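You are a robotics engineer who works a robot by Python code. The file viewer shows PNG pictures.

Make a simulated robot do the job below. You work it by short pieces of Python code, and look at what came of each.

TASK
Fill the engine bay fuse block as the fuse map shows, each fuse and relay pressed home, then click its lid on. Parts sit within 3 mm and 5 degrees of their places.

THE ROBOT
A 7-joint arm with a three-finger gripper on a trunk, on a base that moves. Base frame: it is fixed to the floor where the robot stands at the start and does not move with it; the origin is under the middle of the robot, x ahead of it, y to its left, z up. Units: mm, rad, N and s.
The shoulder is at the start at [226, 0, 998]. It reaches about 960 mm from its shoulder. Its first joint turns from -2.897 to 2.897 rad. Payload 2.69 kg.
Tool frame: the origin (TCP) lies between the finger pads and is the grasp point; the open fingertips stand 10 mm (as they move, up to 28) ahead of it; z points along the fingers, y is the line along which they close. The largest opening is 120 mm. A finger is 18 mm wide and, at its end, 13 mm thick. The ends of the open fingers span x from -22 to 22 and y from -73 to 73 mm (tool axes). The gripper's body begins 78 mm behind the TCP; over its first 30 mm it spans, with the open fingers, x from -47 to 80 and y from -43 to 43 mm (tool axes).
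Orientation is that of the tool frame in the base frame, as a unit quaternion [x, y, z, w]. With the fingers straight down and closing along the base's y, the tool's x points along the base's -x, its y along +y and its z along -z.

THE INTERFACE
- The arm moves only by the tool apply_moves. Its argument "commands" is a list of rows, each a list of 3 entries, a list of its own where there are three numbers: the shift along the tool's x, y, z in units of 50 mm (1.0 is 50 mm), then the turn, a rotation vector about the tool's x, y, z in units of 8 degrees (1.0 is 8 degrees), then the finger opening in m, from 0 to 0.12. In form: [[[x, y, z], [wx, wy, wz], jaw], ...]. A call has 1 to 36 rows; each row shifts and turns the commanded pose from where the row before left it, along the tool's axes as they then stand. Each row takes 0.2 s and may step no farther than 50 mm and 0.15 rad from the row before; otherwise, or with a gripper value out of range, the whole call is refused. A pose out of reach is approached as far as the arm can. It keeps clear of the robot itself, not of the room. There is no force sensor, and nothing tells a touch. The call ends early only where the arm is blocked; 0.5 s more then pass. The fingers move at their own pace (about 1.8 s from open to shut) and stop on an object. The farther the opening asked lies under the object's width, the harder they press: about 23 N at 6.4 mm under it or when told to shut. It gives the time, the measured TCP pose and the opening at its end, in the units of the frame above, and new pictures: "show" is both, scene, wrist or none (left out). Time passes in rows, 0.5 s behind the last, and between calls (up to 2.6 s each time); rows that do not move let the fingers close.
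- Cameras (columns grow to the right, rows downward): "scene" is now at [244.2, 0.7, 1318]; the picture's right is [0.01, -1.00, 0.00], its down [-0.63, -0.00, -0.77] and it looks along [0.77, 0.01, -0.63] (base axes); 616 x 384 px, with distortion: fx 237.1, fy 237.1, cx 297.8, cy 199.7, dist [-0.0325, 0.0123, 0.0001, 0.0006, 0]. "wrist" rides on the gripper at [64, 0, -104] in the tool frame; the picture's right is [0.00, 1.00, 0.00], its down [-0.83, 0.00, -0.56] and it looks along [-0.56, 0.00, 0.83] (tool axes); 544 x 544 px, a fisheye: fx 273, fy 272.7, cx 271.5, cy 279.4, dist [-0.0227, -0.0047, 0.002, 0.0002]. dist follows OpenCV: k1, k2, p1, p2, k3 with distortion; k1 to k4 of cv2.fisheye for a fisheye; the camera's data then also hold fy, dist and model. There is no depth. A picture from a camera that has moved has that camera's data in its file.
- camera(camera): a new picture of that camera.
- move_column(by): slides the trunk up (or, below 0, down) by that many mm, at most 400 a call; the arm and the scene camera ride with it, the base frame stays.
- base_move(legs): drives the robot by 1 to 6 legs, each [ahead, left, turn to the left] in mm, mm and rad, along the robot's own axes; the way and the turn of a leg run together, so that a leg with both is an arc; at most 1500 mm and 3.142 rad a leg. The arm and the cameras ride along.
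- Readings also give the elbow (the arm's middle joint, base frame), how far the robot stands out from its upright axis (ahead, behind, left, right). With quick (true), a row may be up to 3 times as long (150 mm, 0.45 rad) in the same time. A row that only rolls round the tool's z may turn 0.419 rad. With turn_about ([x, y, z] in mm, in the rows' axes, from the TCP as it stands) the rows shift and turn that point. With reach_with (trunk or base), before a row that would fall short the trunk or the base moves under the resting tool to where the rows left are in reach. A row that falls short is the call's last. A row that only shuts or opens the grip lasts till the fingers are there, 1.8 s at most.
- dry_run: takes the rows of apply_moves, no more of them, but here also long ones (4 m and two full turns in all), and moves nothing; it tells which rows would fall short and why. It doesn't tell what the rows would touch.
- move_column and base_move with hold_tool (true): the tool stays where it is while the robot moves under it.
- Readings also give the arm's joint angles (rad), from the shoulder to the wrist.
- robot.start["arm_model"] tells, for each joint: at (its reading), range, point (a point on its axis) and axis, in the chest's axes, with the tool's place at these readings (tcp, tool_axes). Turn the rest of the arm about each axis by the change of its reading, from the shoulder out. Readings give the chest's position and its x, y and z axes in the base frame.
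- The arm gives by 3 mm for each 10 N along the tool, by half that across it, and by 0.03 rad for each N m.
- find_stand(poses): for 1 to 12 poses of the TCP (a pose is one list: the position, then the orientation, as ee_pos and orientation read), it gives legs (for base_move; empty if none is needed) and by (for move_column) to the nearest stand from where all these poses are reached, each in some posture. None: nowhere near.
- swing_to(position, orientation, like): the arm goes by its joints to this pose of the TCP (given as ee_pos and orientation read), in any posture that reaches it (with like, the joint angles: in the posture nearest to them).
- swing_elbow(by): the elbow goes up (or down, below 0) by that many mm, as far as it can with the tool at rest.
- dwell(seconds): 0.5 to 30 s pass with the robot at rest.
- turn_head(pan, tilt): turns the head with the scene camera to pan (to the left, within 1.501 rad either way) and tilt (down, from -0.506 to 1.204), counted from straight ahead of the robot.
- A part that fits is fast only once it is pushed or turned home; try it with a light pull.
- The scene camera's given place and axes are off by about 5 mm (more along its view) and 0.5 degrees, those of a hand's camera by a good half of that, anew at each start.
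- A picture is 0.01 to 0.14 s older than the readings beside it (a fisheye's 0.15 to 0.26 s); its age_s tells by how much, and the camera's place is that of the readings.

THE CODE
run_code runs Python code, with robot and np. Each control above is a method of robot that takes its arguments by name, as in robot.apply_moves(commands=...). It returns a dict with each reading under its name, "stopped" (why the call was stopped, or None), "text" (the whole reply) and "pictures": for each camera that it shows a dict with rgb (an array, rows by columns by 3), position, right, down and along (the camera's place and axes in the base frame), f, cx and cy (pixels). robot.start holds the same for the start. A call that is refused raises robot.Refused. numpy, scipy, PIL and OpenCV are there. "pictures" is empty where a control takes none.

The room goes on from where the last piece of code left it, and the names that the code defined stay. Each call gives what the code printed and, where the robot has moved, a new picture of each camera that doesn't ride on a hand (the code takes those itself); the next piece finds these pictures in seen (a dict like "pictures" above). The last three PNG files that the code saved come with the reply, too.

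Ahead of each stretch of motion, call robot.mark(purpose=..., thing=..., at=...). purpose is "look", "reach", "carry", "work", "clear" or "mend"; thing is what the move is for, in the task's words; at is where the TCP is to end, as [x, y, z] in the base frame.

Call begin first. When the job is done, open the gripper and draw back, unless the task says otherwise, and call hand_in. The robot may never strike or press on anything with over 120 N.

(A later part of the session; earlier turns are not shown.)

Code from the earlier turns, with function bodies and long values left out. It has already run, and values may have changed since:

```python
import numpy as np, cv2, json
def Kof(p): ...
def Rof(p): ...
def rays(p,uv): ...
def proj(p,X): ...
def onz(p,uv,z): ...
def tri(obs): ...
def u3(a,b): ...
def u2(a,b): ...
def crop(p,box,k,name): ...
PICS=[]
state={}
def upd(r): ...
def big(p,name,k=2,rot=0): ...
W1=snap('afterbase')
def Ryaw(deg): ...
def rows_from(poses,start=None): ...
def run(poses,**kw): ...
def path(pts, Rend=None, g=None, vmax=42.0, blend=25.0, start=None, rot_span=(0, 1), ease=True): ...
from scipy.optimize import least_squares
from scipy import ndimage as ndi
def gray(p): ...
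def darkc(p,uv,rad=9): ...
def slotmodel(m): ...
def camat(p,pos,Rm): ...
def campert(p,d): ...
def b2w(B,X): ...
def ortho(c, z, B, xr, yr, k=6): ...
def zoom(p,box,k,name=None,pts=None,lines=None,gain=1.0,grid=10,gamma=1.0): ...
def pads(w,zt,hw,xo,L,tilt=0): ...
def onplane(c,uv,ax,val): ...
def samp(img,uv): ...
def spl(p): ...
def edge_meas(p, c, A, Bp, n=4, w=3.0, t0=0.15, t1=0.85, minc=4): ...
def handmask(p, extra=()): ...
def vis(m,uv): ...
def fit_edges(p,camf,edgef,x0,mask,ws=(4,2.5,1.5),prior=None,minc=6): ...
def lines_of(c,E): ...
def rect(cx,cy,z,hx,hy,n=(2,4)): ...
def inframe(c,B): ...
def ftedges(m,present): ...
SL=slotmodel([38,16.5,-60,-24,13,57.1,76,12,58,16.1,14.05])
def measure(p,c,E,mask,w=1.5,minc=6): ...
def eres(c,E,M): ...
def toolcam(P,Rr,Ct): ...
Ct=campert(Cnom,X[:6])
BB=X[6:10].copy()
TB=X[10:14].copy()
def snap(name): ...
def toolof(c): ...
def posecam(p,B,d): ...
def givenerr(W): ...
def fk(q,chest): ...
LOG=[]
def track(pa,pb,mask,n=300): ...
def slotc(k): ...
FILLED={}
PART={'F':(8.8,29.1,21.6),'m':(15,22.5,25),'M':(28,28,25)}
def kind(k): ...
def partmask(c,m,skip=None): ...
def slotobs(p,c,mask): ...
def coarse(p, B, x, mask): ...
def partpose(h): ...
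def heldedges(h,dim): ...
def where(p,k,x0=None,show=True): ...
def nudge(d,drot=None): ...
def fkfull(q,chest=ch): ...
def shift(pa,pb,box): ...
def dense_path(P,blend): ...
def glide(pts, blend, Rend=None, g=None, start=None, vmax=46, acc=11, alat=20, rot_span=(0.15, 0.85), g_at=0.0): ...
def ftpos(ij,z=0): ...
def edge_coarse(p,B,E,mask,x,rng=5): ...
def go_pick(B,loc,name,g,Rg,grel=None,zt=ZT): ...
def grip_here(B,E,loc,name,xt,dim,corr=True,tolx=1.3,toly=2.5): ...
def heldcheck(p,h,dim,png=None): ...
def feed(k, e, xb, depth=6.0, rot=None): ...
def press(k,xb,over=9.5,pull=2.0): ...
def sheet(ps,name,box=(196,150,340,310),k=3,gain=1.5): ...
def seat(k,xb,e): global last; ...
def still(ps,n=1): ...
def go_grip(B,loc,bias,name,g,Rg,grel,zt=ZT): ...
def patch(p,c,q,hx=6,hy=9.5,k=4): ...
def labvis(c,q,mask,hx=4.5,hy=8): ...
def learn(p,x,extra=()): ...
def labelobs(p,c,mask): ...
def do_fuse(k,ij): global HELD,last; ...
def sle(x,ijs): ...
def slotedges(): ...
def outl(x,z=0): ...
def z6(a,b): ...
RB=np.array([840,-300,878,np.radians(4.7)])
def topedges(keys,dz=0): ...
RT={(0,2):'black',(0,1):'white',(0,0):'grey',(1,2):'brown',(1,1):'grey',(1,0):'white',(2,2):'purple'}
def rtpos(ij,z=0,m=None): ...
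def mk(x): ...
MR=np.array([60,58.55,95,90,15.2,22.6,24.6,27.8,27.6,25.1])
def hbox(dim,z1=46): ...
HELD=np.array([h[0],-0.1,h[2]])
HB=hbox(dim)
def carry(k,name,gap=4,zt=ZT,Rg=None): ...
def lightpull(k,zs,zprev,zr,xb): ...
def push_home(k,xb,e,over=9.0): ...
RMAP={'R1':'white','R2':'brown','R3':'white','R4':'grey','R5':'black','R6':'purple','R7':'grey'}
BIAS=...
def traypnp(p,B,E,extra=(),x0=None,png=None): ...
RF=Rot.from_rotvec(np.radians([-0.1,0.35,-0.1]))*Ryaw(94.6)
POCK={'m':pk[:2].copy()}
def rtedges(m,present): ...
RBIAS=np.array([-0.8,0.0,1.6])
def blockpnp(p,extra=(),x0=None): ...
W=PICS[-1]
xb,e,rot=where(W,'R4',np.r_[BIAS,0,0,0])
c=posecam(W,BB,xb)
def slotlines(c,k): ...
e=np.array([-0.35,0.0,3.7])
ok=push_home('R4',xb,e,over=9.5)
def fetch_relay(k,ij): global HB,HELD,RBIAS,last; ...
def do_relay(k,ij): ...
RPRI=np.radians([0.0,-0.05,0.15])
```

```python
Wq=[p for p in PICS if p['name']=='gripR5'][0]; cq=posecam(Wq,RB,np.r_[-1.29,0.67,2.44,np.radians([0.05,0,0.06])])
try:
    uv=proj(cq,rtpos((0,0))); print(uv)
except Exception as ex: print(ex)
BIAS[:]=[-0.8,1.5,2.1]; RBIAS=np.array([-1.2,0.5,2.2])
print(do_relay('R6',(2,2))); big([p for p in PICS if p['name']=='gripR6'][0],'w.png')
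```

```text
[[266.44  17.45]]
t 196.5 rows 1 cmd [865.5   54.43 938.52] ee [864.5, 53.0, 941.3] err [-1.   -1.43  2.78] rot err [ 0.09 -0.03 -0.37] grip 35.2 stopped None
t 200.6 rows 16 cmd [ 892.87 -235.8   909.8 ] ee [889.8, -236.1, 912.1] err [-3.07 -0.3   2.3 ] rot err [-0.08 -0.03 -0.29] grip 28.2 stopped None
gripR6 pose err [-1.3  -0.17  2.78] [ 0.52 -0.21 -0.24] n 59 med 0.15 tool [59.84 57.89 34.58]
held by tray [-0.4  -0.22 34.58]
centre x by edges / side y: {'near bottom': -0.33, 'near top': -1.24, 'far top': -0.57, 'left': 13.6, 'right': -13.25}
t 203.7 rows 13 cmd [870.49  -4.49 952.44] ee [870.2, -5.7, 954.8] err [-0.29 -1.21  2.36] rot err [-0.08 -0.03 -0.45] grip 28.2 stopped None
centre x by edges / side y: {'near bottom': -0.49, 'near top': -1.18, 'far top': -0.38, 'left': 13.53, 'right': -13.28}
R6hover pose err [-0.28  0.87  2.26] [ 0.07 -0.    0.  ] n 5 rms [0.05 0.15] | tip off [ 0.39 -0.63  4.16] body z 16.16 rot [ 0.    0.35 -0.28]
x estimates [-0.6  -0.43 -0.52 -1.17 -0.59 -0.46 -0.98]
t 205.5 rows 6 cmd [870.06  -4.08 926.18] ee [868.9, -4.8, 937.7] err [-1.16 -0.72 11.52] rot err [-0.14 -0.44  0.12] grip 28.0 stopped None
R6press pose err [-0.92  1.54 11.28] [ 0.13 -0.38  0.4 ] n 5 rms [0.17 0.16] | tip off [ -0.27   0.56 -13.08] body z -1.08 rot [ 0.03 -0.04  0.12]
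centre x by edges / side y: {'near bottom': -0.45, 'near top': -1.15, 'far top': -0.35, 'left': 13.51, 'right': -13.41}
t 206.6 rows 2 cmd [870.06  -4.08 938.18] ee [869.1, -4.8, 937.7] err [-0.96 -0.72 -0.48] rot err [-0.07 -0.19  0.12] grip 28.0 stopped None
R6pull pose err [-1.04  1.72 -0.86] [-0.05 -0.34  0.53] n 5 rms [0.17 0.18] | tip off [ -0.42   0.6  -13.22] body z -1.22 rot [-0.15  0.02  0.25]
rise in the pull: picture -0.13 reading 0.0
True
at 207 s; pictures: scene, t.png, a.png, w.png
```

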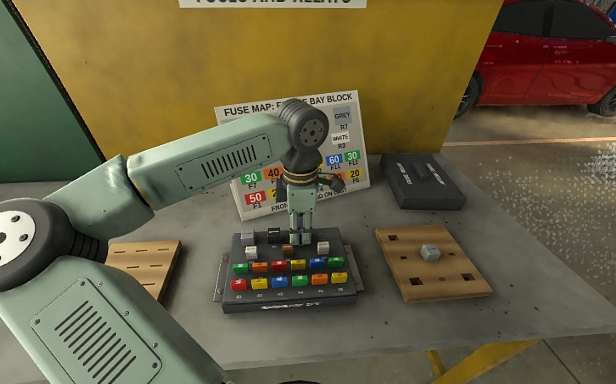

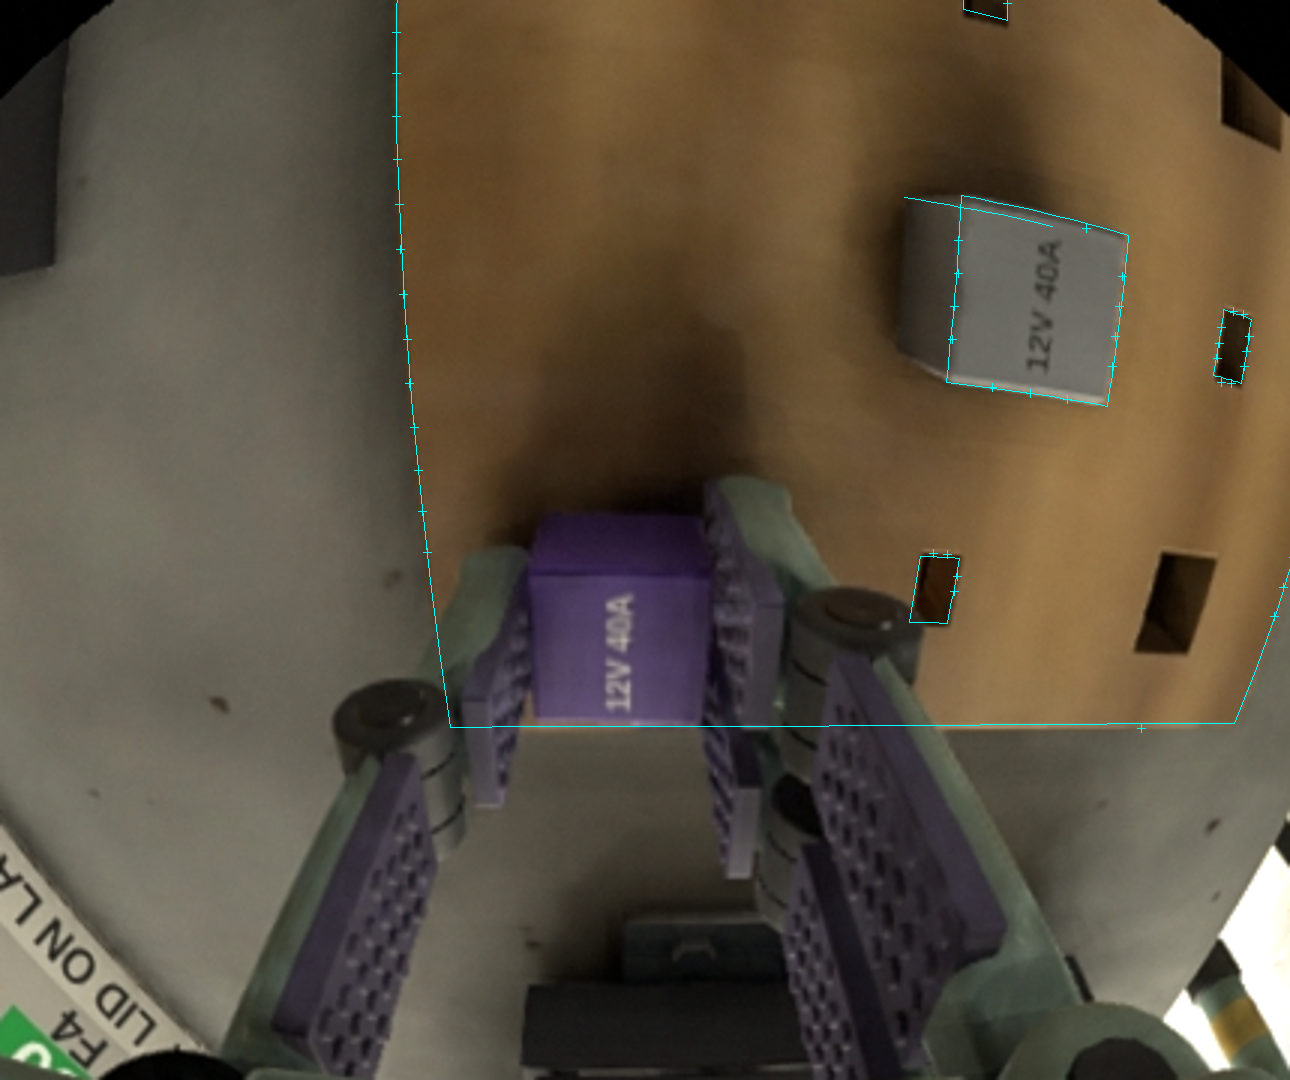

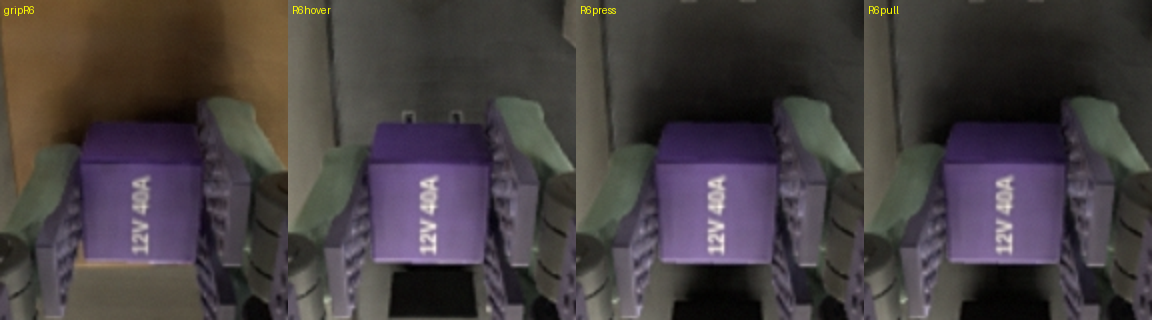

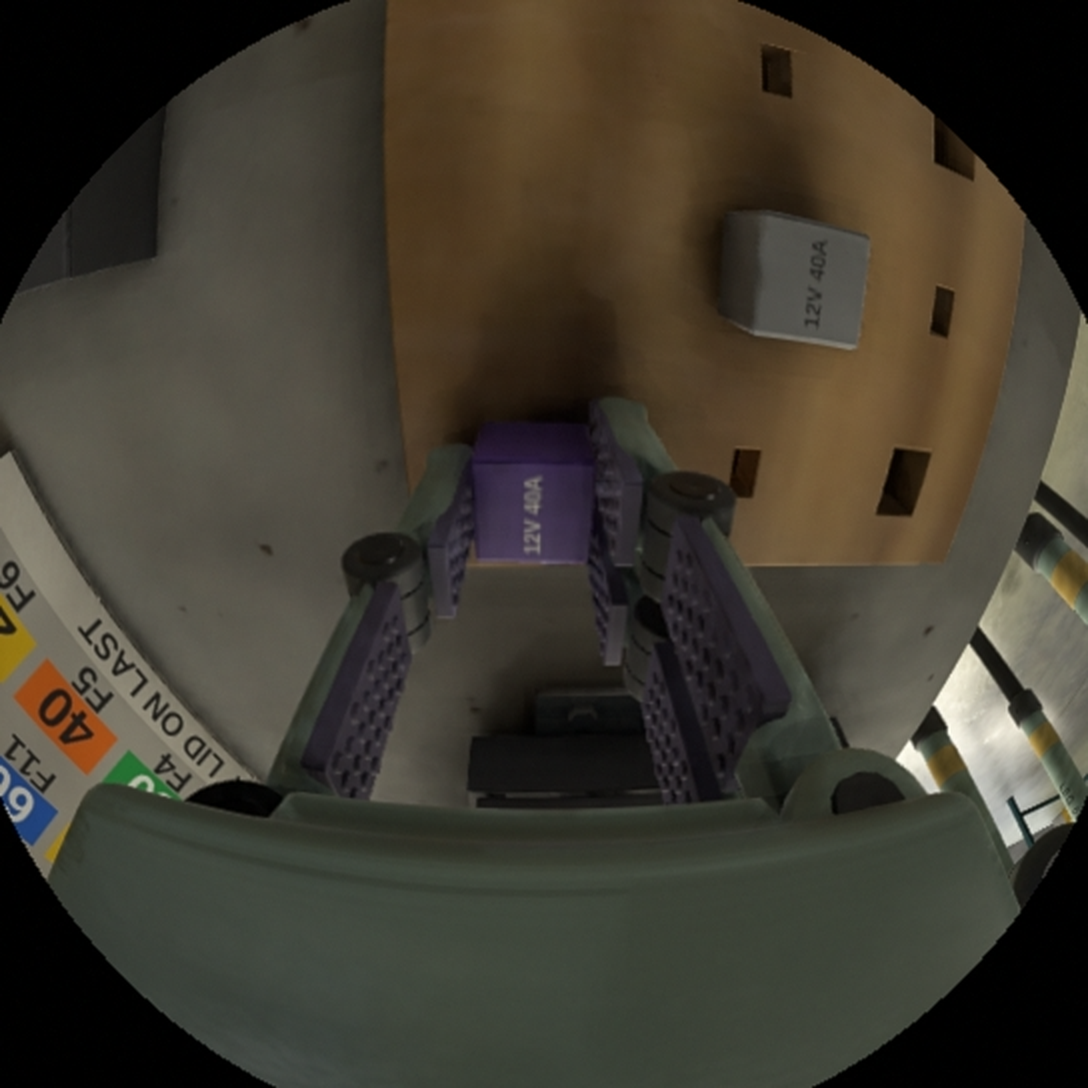

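```python
Wq=[p for p in PICS if p['name']=='gripR6'][0]; cq=posecam(Wq,RB,np.r_[-1.3,-0.17,2.78,np.radians([0.52,-0.21,-0.24])])
pk,rr,_,_=fit_edges(Wq,lambda x:cq,lambda x:rect(-60+x[2],58.55+x[3],0,x[0],x[1],(2,3)),[8.3,12,0,0],None,ws=(4,2,1.5),minc=3); print(pk,np.median(np.abs(rr)))
POCK['M']=pk[:2].copy(); POCK['m']=np.array([4.0,7.3]); RPRI=np.radians([0.05,-0.15,0.15]); BIAS[:]=[-0.7,1.3,2.2]; RBIAS=np.array([-1.4,0.1,2.3])
ok=fetch_relay('R7',(1,1)); print(ok,last)
W=PICS[-1]; c=posecam(W,BB,last[0])
zoom(W,(190,120,480,320),5,'a.png',gain=1.6,lines=lines_of(c,topedges(FILLED)+rect(0,0,0,84,123.6))+slotlines(c,'R7'))
zoom(W,(235,190,300,240),16,'b.png',gain=2.2,lines=slotlines(c,'R7'))
```

```text
[ 8.5  12.16 -0.49  0.02] 0.02776664690232524
t 207.2 rows 1 cmd [870.06  -4.08 938.18] ee [868.3, -4.6, 941.0] err [-1.76 -0.52  2.82] rot err [0.   0.05 0.12] grip 35.2 stopped None
t 211.1 rows 16 cmd [ 838.07 -298.67  909.7 ] ee [835.8, -299.7, 913.4] err [-2.27 -1.03  3.7 ] rot err [-0.15 -0.12  0.04] grip 27.7 stopped None
gripR7 pose err [-0.72 -0.4   2.79] [ 0.03 -0.27  0.27] n 78 med 0.14 tool [ 0.63 -0.55 34.49]
held by tray [-0.59  0.58 34.49]
centre x by edges / side y: {'near bottom': -0.5, 'near top': -1.16, 'far top': 0.08, 'left': 13.33, 'right': -13.51}
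t 214.2 rows 13 cmd [875.24 -62.28 952.25] ee [873.4, -63.0, 952.8] err [-1.84 -0.72  0.55] rot err [-0.07 -0.19 -0.04] grip 27.7 stopped None
centre x by edges / side y: {'near bottom': -0.47, 'near top': -1.11, 'far top': 0.01, 'left': 13.43, 'right': -13.42}
numpy/_core/_methods.py:222: RuntimeWarning: Degrees of freedom <= 0 for slice
  ret = _var(a, axis=axis, dtype=dtype, out=out, ddof=ddof,
numpy/_core/_methods.py:180: RuntimeWarning: invalid value encountered in divide
  arrmean = um.true_divide(arrmean, div, out=arrmean,
numpy/_core/_methods.py:211: RuntimeWarning: invalid value encountered in divide
  ret = um.true_divide(
R7hover pose err [-1.4   1.11  1.99] [ 0.22 -0.21  0.22] n 0 rms [nan nan] | tip off [-0.61  0.02  3.79] body z 15.79 rot [ 0.13  0.13 -0.06]
x estimates [-0.79 -0.6  -0.44 -0.52 -0.57 -0.39 -0.59]
True (array([-1.4 ,  1.11,  1.99,  0.  , -0.  ,  0.  ]), array([-0.61, -0.  ,  3.79]))
at 215 s; pictures: scene, t.png, a.png, b.png
```

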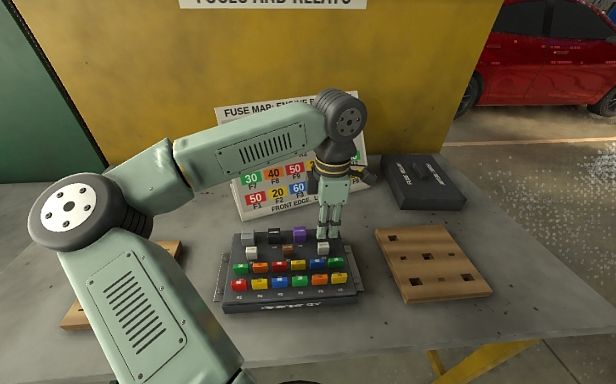

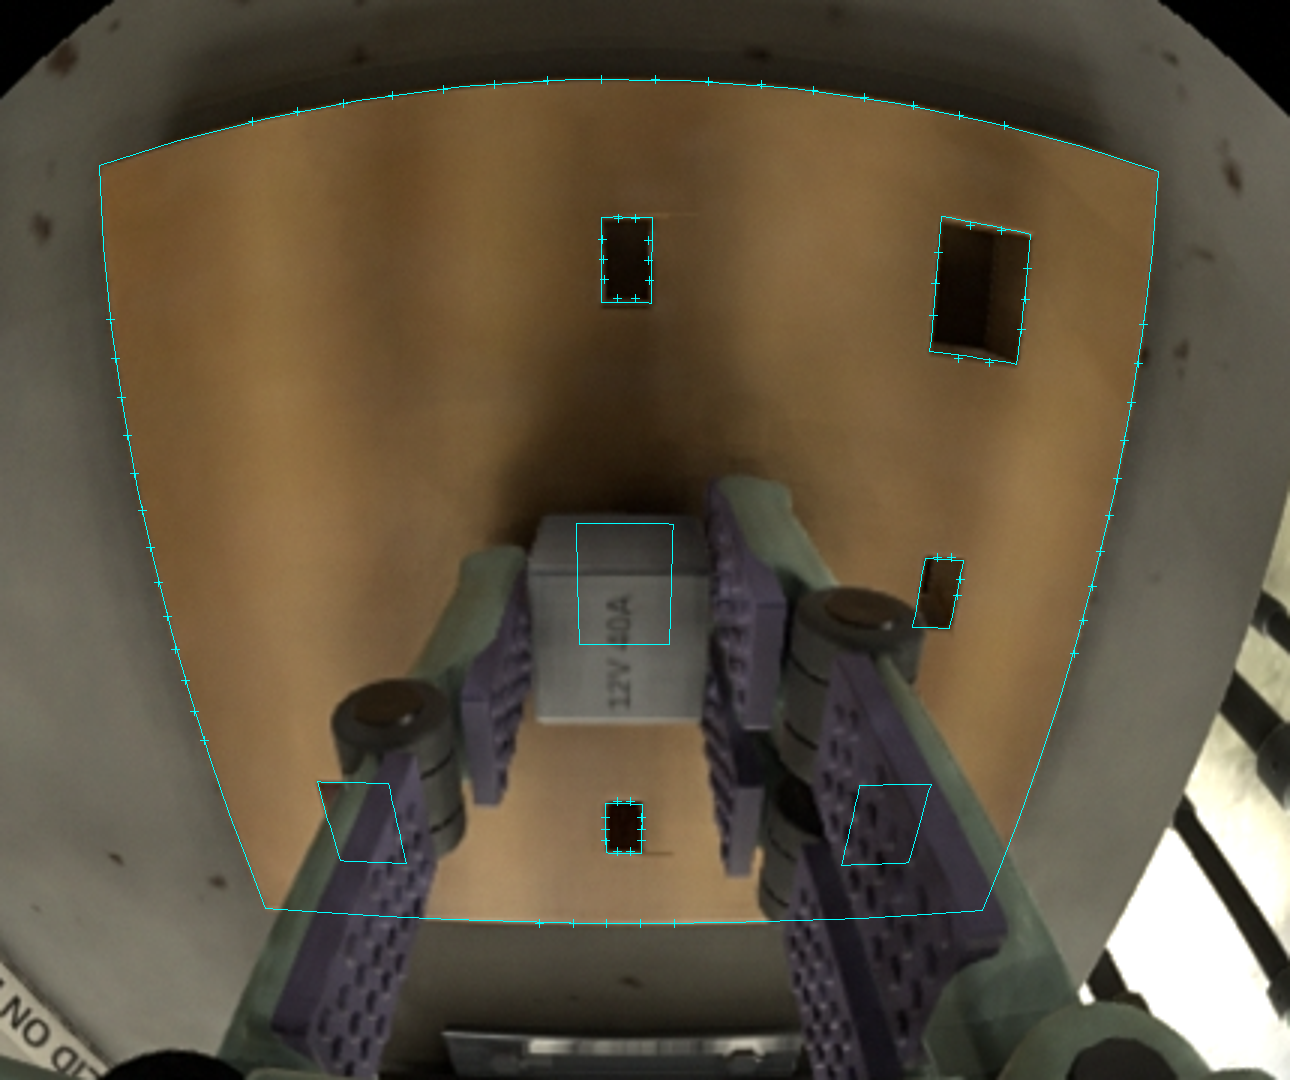

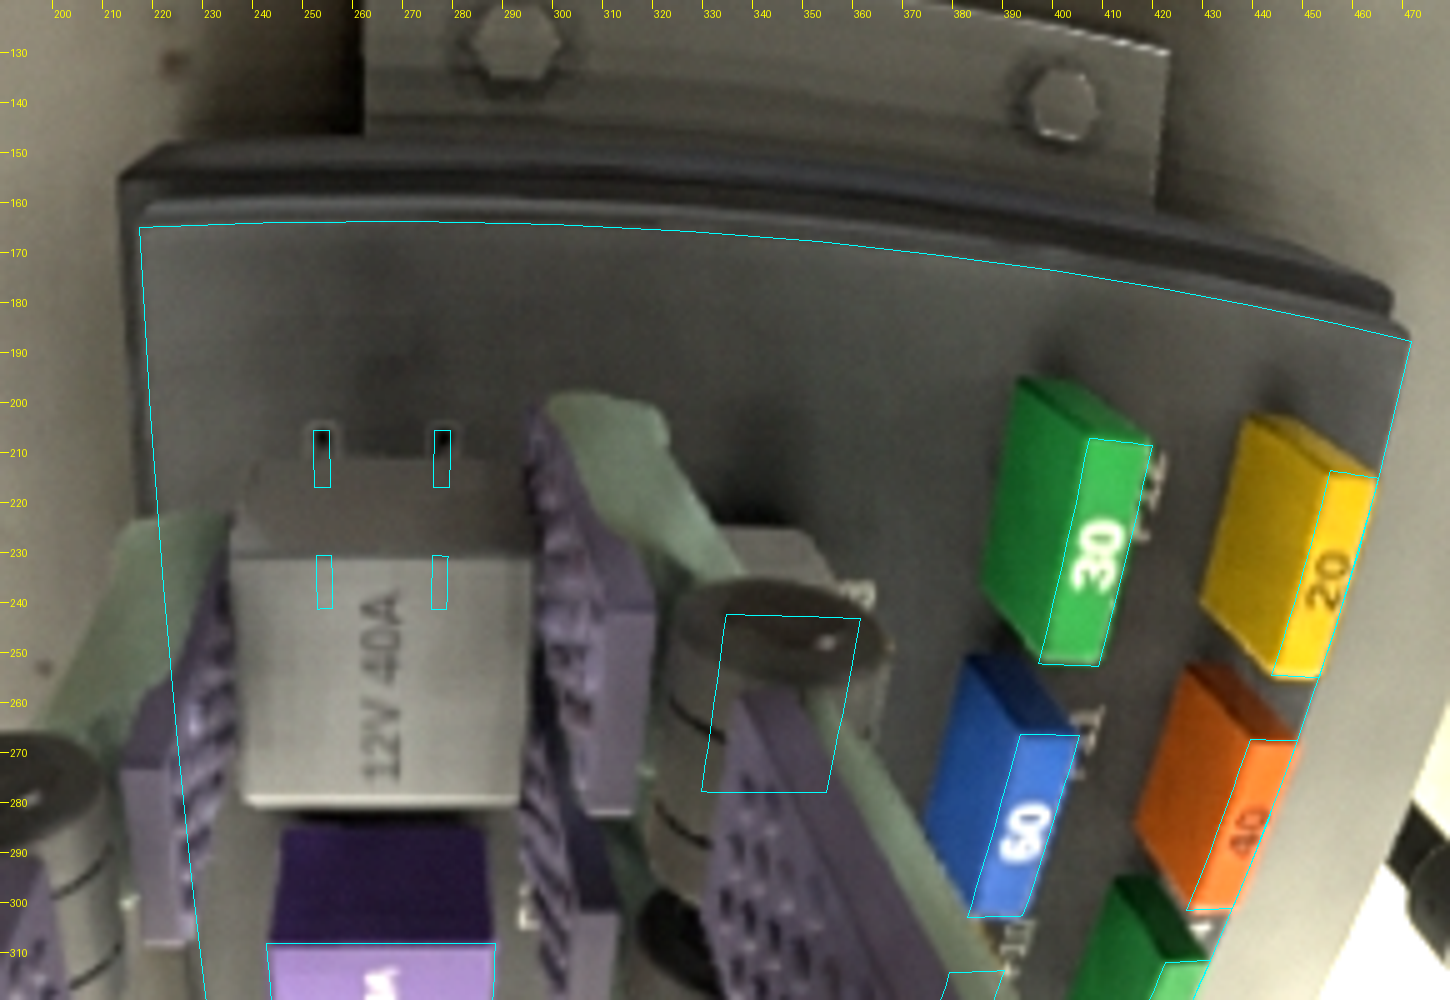

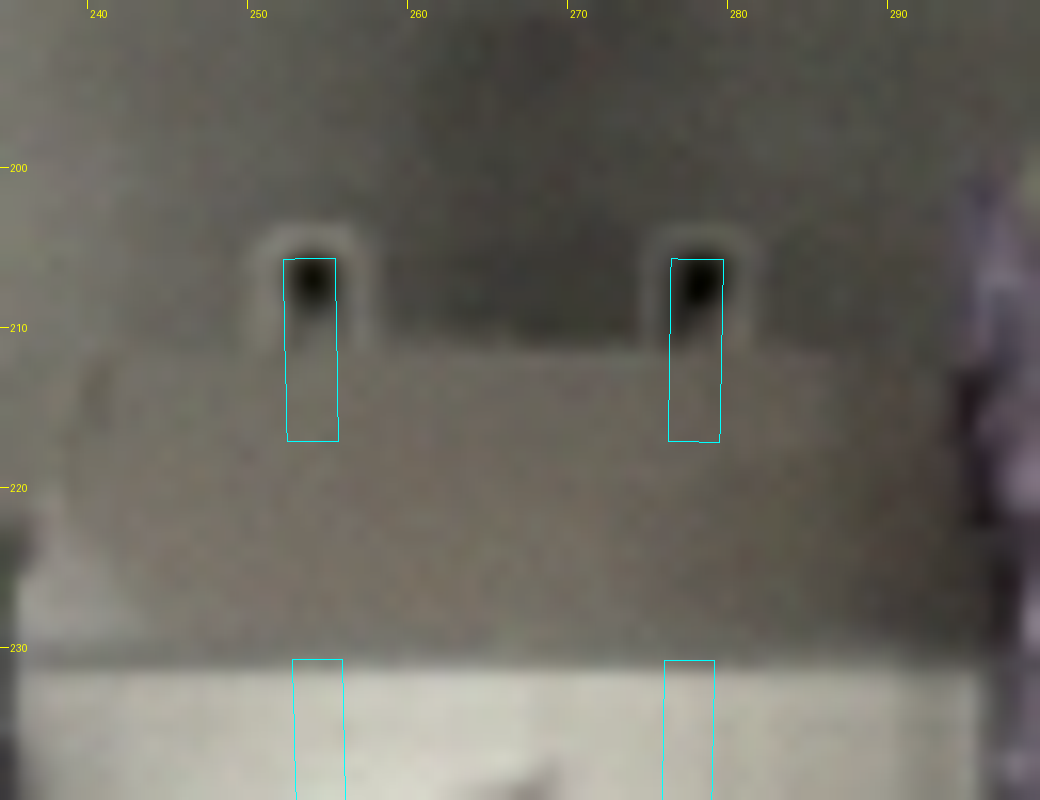

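```python
import warnings; warnings.filterwarnings('ignore')
xb,e=last; e=np.array([-0.45,0.0,3.8]); ok=push_home('R7',xb,e,over=9.5); print(ok); sheet(PICS[-3:],'a.png')
if ok: FILLED['R7']='grey'
print(state)
```

```text
t 216.1 rows 6 cmd [875.68 -62.24 926.35] ee [873.3, -62.3, 938.2] err [-2.38 -0.06 11.85] rot err [-0.06 -0.36  0.12] grip 27.7 stopped None
R7press pose err [-1.87  0.79 11.68] [ 0.48 -0.42  0.25] n 0 rms [nan nan] | tip off [ -0.46  -0.06 -12.42] body z -0.42 rot [ 0.37 -0.1  -0.03]
centre x by edges / side y: {'near bottom': -0.55, 'near top': -1.14, 'far top': -0.05, 'left': 13.54, 'right': -13.29}
t 217.2 rows 2 cmd [875.68 -62.24 938.35] ee [873.4, -62.3, 938.2] err [-2.28 -0.06 -0.15] rot err [-0.15 -0.12  0.12] grip 27.7 stopped None
R7pull pose err [-1.83  0.71 -0.11] [ 0.37 -0.42  0.17] n 0 rms [nan nan] | tip off [ -0.44  -0.24 -12.21] body z -0.21 rot [ 0.26 -0.09 -0.11]
rise in the pull: picture 0.21 reading 0.0
True
{'stopped': None, 'time_s': 217.2, 'ee_pos': [873.4, -62.3, 938.2], 'orientation': [0.735, -0.678, 0.0, 0.003], 'grip_width': 27.7, 'joint angles': [-0.937, 1.841, 1.236, 2.063, 1.166, 1.723, 0.284], 'elbow': [717.0, 254.4, 1104.8], 'trunk travel left (down, up)': [-575.0, 38.0], 'robot x, y, heading': [257.9, -2.8, 0.0], 'stands out': [661.0, 306.0, 320.0, 306.0], 'chest position': [385.9, 0.3, 997.2], 'chest axes': [[1.0, -0.0015, -0.0004], [0.0015, 1.0, 0.0], [0.0004, 0.0, 1.0]], 'head pan, tilt': [0.007, 0.688], 'arm_model': {'at': [-0.28501, 2.05443, 0.93078, 1.91759, 0.85504, 1.91637, 1.2158], 'range': [[-2.86234, 2.86234], [-1.15192, 2.16421], [-2.56563, 2.56563], [0.03491, 2.56563], [-2.86234, 2.86234], [-2.00713, 2.00713], [-3.00197, 3.00197]], 'point': [[100.0, 0.0, 100.0], [100.0, 0.0, 0.0], [191.8, 26.9, 50.2], [404.4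, 59.7, 186.1], [394.4, -43.8, 246.9], [314.2, -259.7, 329.9], [314.2, -259.7, 259.9]], 'axis': [[0.0, 0.0, -1.0], [0.2811, -0.9597, 0.0], [0.8496, 0.2489, 0.465], [0.5258, -0.4683, -0.7101], [-0.3274, -0.8819, 0.3391], [0.9374, -0.3481, -0.0003], [-0.0004, -0.0004, -1.0]], 'slides': [False, False, False, False, False, False, False], 'tcp': [314.1, -259.8, 94.5], 'tool_axes': [[-1.0, 0.0006, 0.0004], [0.0006, 1.0, -0.0004], [-0.0004, -0.0004, -1.0]]}, "joints allow a turn about the tool's z of": [2.793, -3.316]}
at 217 s; pictures: scene, a.png
```

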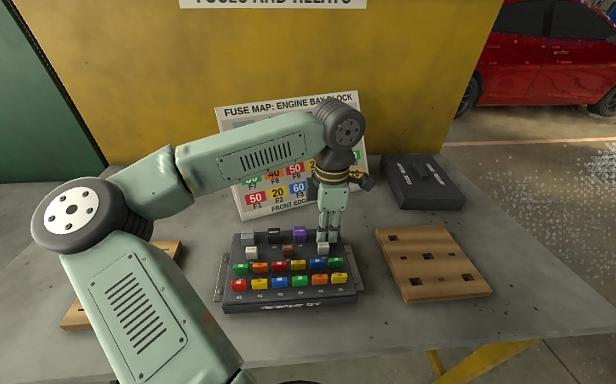

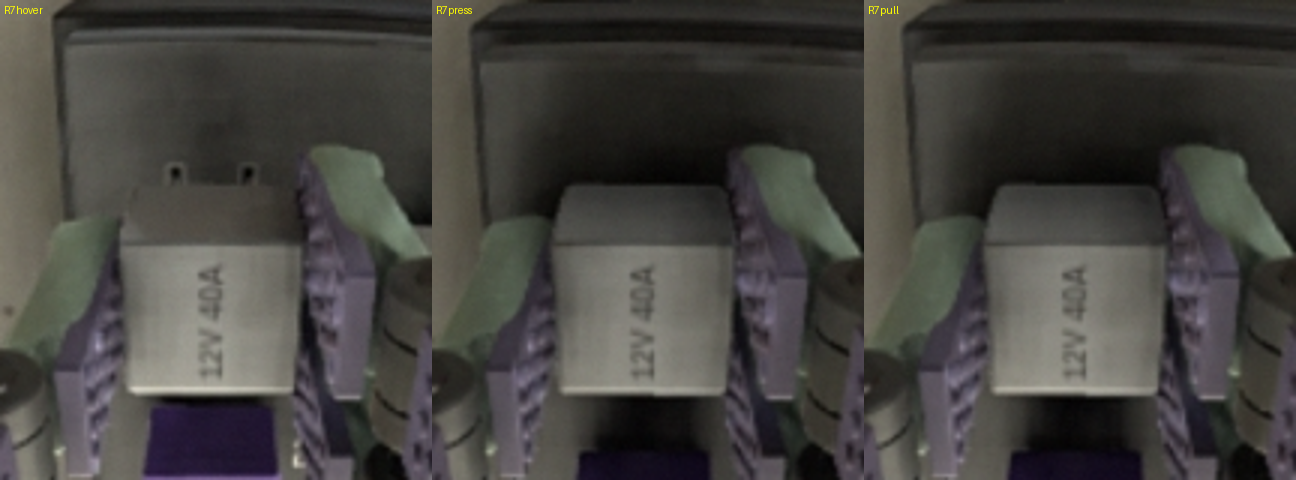

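```python
def avgscene(n=4):
    ps=[robot.camera(camera='scene')['pictures']['scene'] for i in range(n)]; q=dict(ps[0]); q['rgb']=np.mean([p['rgb'].astype(float) for p in ps],0).round().astype(np.uint8); return q
S9=avgscene(); zoom(S9,(370,140,480,225),14,'a.png',gain=2.0); zoom(S9,(205,215,375,325),9,'b.png',gain=1.6)
zoom(W1,(140,330,260,415),12,'c.png',gain=2.5)
```

```text
at 217 s; pictures: a.png, b.png, c.png
```

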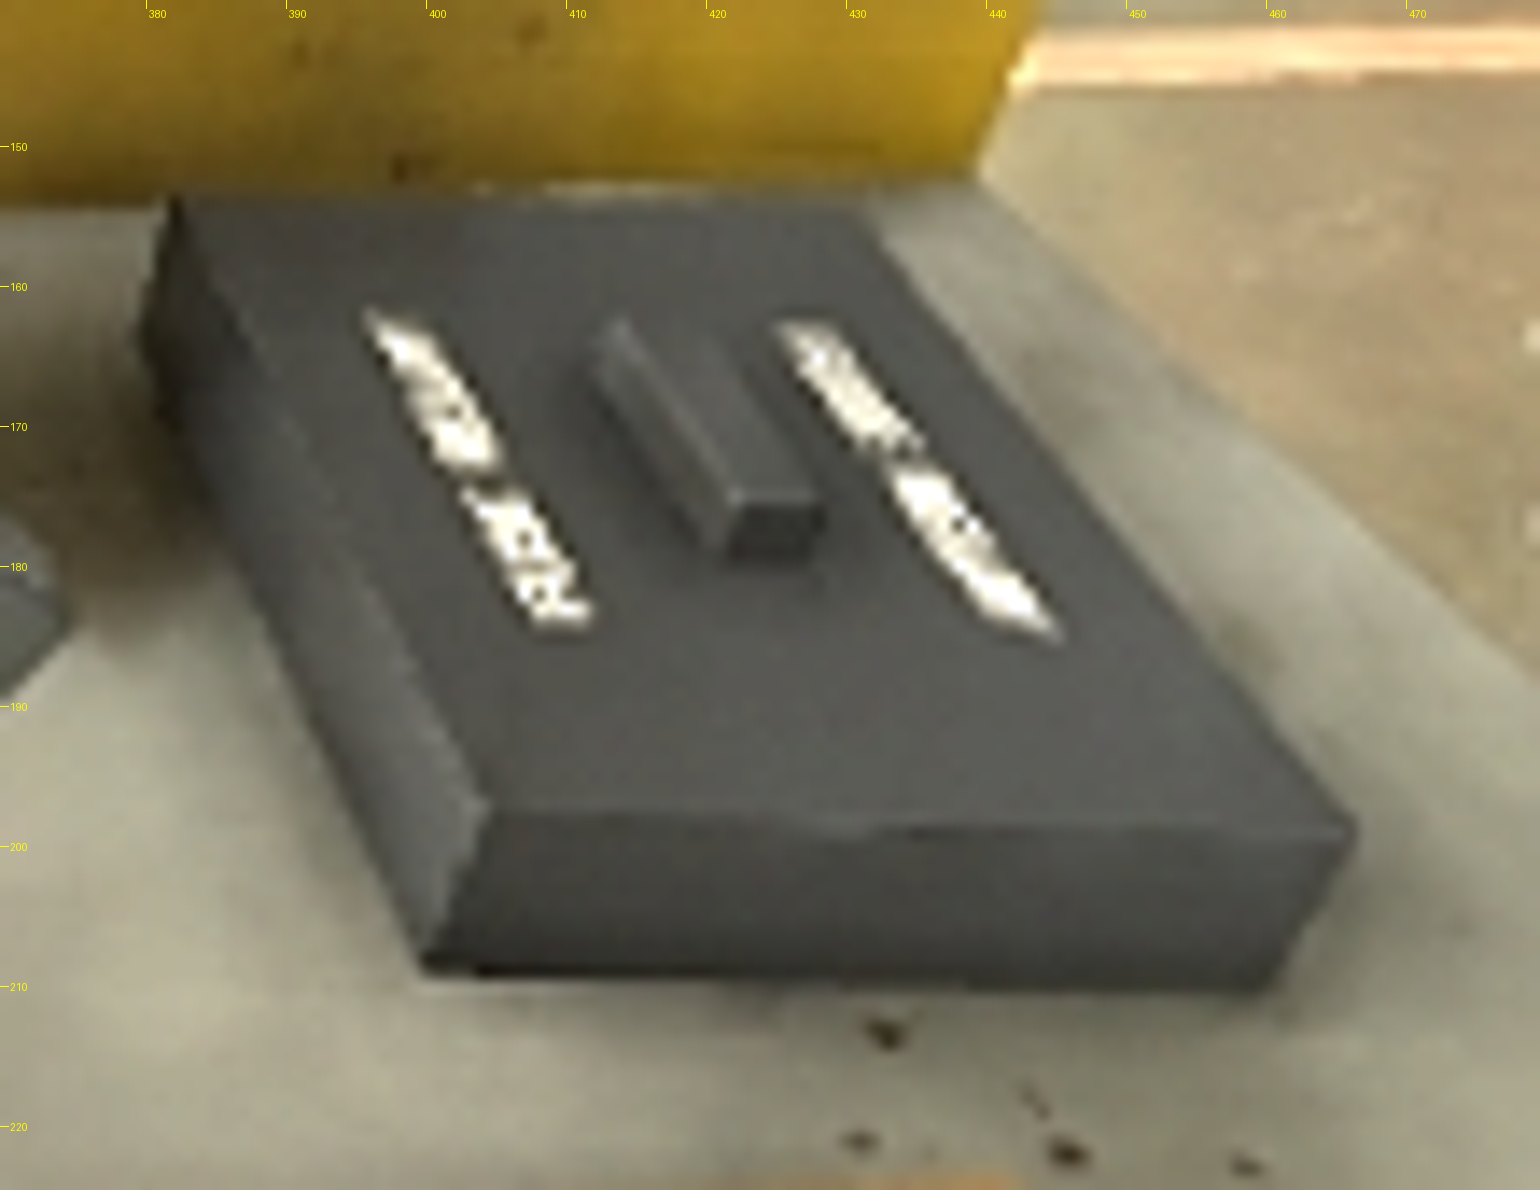

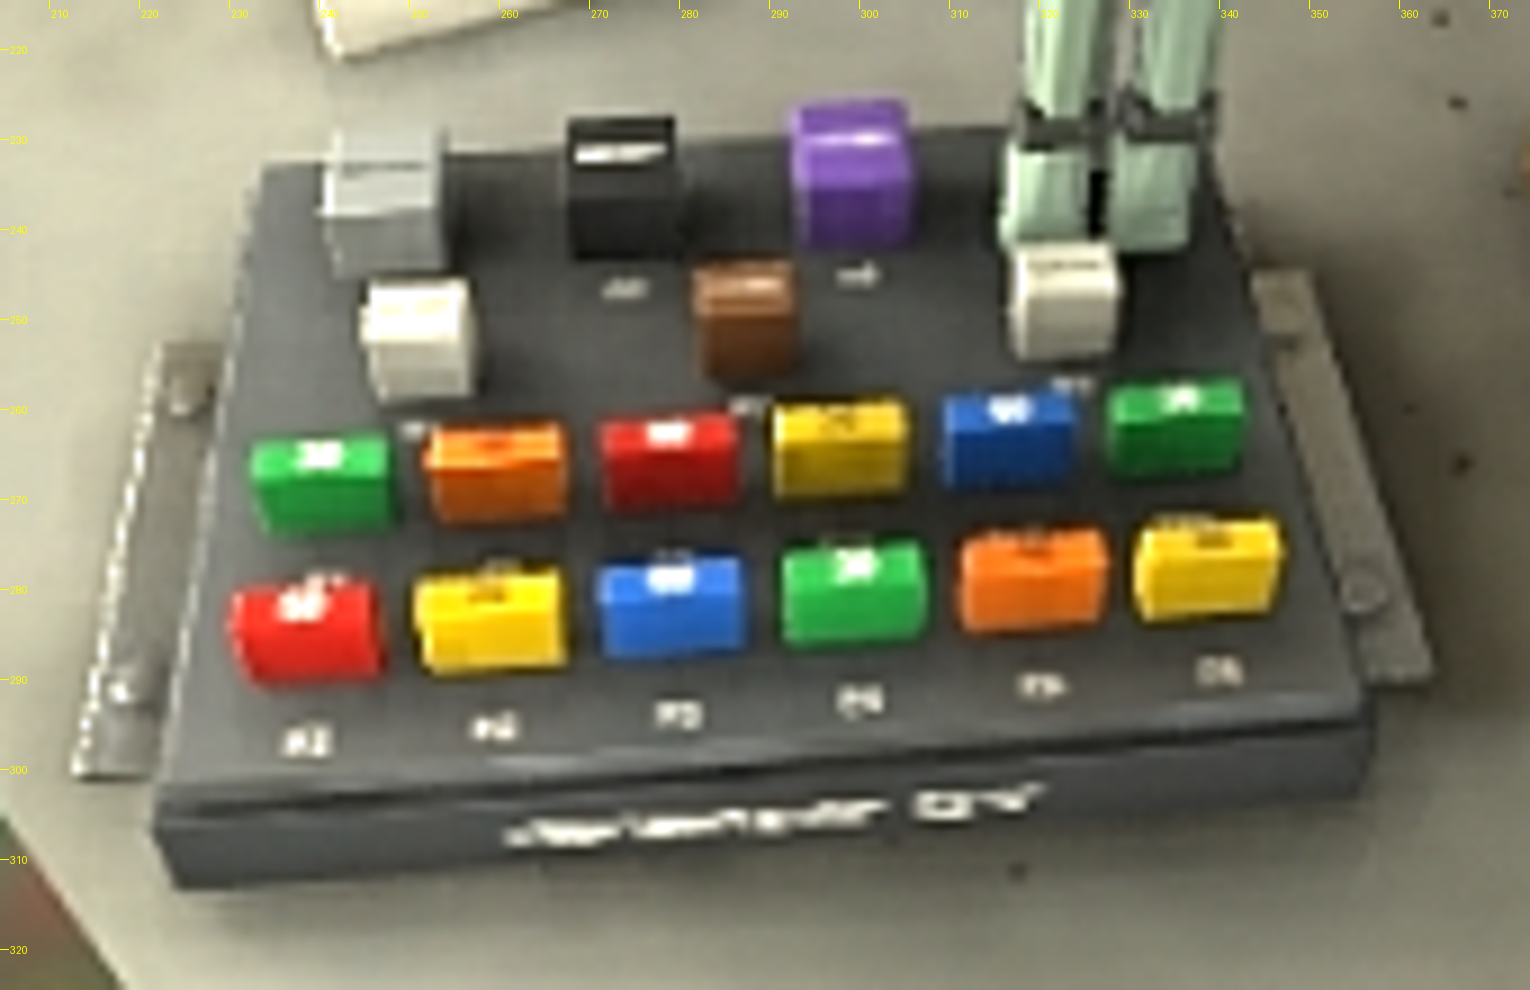

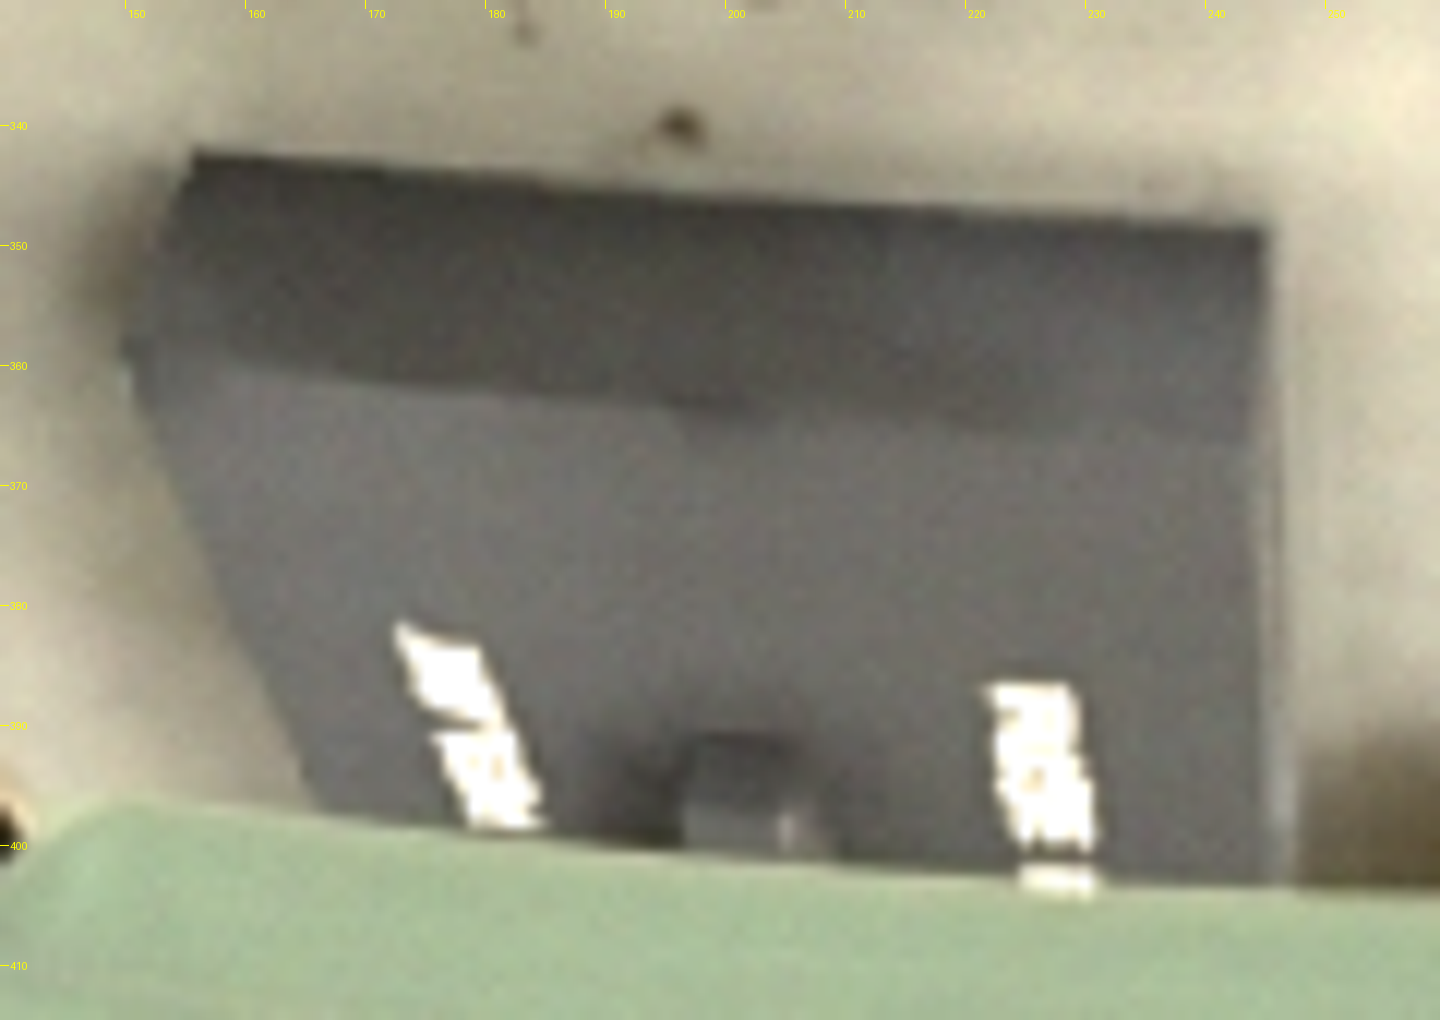

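```python
def toworld(B,E): return [(b2w(B,np.array(a,float)),b2w(B,np.array(b,float)),n) for a,b,n in E]
# true places = model places less the landing error seen at the start
BT=BB.copy(); BT[:3]+=[-0.7,-1.2,0.3]; TT=TB.copy(); TT[:3]+=[-0.7,-1.1,1.0]; RTt=RB.copy(); RTt[:3]+=[-0.5,-1.0,0.5]
Es=toworld(BT,topedges([k for k in FILLED if k!='R7'])+[((-84,-124,0),(84,-124,0),8),((-84,124,0),(84,124,0),8),((84,-60,0),(84,124,0),8)])+toworld(RTt,rtedges(MR,{}))
x,rr,UV,I=fit_edges(S9,lambda x:campert(S9,x),lambda x:Es,np.zeros(6),None,ws=(3,2,1.5,1.5),prior=lambda x:np.r_[x[:3]/5*.3,x[3:]/0.009*.3]); print(x[:3],np.degrees(x[3:]),np.median(np.abs(rr)),len(rr))
SC=campert(S9,x); SCERR=x.copy(); c1=toolcam(*W1['cmd'],Ct)
def lidpts(m):
    cx,cy,yaw,z0,hl,hw,H,kl,kw,kh=m; B=np.array([cx,cy,z0,yaw])
    return b2w(B,np.array([(-hl,hw,0),(-hl,-hw,0),(-hl,hw,H),(-hl,-hw,H),(hl,hw,H),(hl,-hw,H),(hl,hw,0),(-kl,kw,H),(-kl,-kw,H),(-kl,kw,H+kh),(-kl,-kw,H+kh),(kl,kw,H+kh)]))
so=np.array([(399.4,209),(460,210.5),(404.3,197.4),(466.5,198.8),(381.8,153.7),(430.5,154.3),(379.3,164),(421,179.5),(427.5,179.6),(422.3,175.2),(428.7,175.3),(413.8,162.3)])
wo={0:(245.3,348.6),1:(155.7,342),2:(244.3,365.8),3:(149.6,358.6),7:(205.5,391),8:(197,390.7)}
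def res(m):
    P=lidpts(m); return np.r_[(proj(SC,P)-so).ravel(),(proj(c1,P[list(wo)])-np.array(list(wo.values()))).ravel(),(m[3]-860)/2*.4]
f=least_squares(res,[1150,-385,0,860,127,87,42,40,9,16]); ML=f.x; print(ML,np.degrees(ML[2]),f.fun.std())
zoom(S9,(205,140,500,325),5,'b.png',gain=1.5,lines=lines_of(SC,Es),pts=proj(SC,lidpts(ML)))
byname={p['name']:p for p in PICS}; XL={l[0]:l[3] for l in LOG if l[4]=='B'}
for nm in ('F11hover','R3hover','R7hover','F12hover'):
    Wq=byname[nm]; c=posecam(Wq,BB,XL[nm]); ys=np.arange(-120,-145,-0.25); G=gray(Wq); prof=0
    for xx in np.linspace(-40,40,41):
        uv=proj(c,np.c_[np.full(len(ys),xx),ys,0*ys]); prof=prof+ndi.map_coordinates(G,[uv[:,1],uv[:,0]],order=3)/41
    g=np.gradient(prof); pk=[(float(ys[i]),round(float(g[i]),1)) for i in range(1,len(g)-1) if abs(g[i])>0.45 and abs(g[i])>=abs(g[i-1]) and abs(g[i])>abs(g[i+1])]
    print(nm,c['position'],pk)
zoom(byname['gripR6'],(220,335,330,405),12,'a.png',gain=2.5)
```

```text
[ 0.12 -2.1  -4.56] [-0.24  0.37  0.11] 0.1754942345418276 393
[1142.55 -393.34   -0.03  859.69  128.41   88.28   43.46   38.24    9.35   18.23] -1.9003857768483383 0.3888444404605956
F11hover [ -26.09 -119.29  160.98] [(-123.25, -4.9), (-125.0, -6.0), (-126.75, -1.2), (-128.0, 5.4), (-129.25, -0.5), (-130.25, 1.2), (-132.25, -1.0), (-135.0, 1.5), (-137.75, 1.1), (-144.25, 0.6)]
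R3hover [  11.31 -137.7   151.3 ] [(-123.5, -4.4), (-124.5, 1.7), (-126.0, -6.2), (-128.0, -1.4), (-129.0, 3.0), (-131.0, 2.6), (-132.5, -1.1), (-133.75, 1.7), (-135.75, -0.9), (-138.5, 2.5), (-141.5, 1.2)]
R7hover [  55.53 -149.63  151.3 ] [(-121.25, 0.7), (-122.5, 0.6), (-123.75, -3.6), (-125.25, 2.5), (-126.5, -6.8), (-129.0, -1.7), (-130.5, 4.0), (-132.5, -1.3), (-133.5, 0.6), (-134.5, -0.7), (-135.5, 1.5), (-136.5, 1.2), (-138.25, -0.8), (-140.25, 1.7), (-141.25, 1.0), (-143.75, 0.6)]
F12hover [ -26.48 -156.01  153.5 ] [(-123.5, -5.7), (-126.75, -4.1), (-129.0, -1.6), (-130.25, 3.0), (-132.25, -0.6), (-133.25, -1.1), (-134.5, 0.8), (-135.5, -0.9), (-136.75, 2.2), (-138.0, 1.2), (-140.0, -0.9), (-141.5, 1.9), (-142.75, 1.6)]
at 217 s; pictures: b.png, a.png
```

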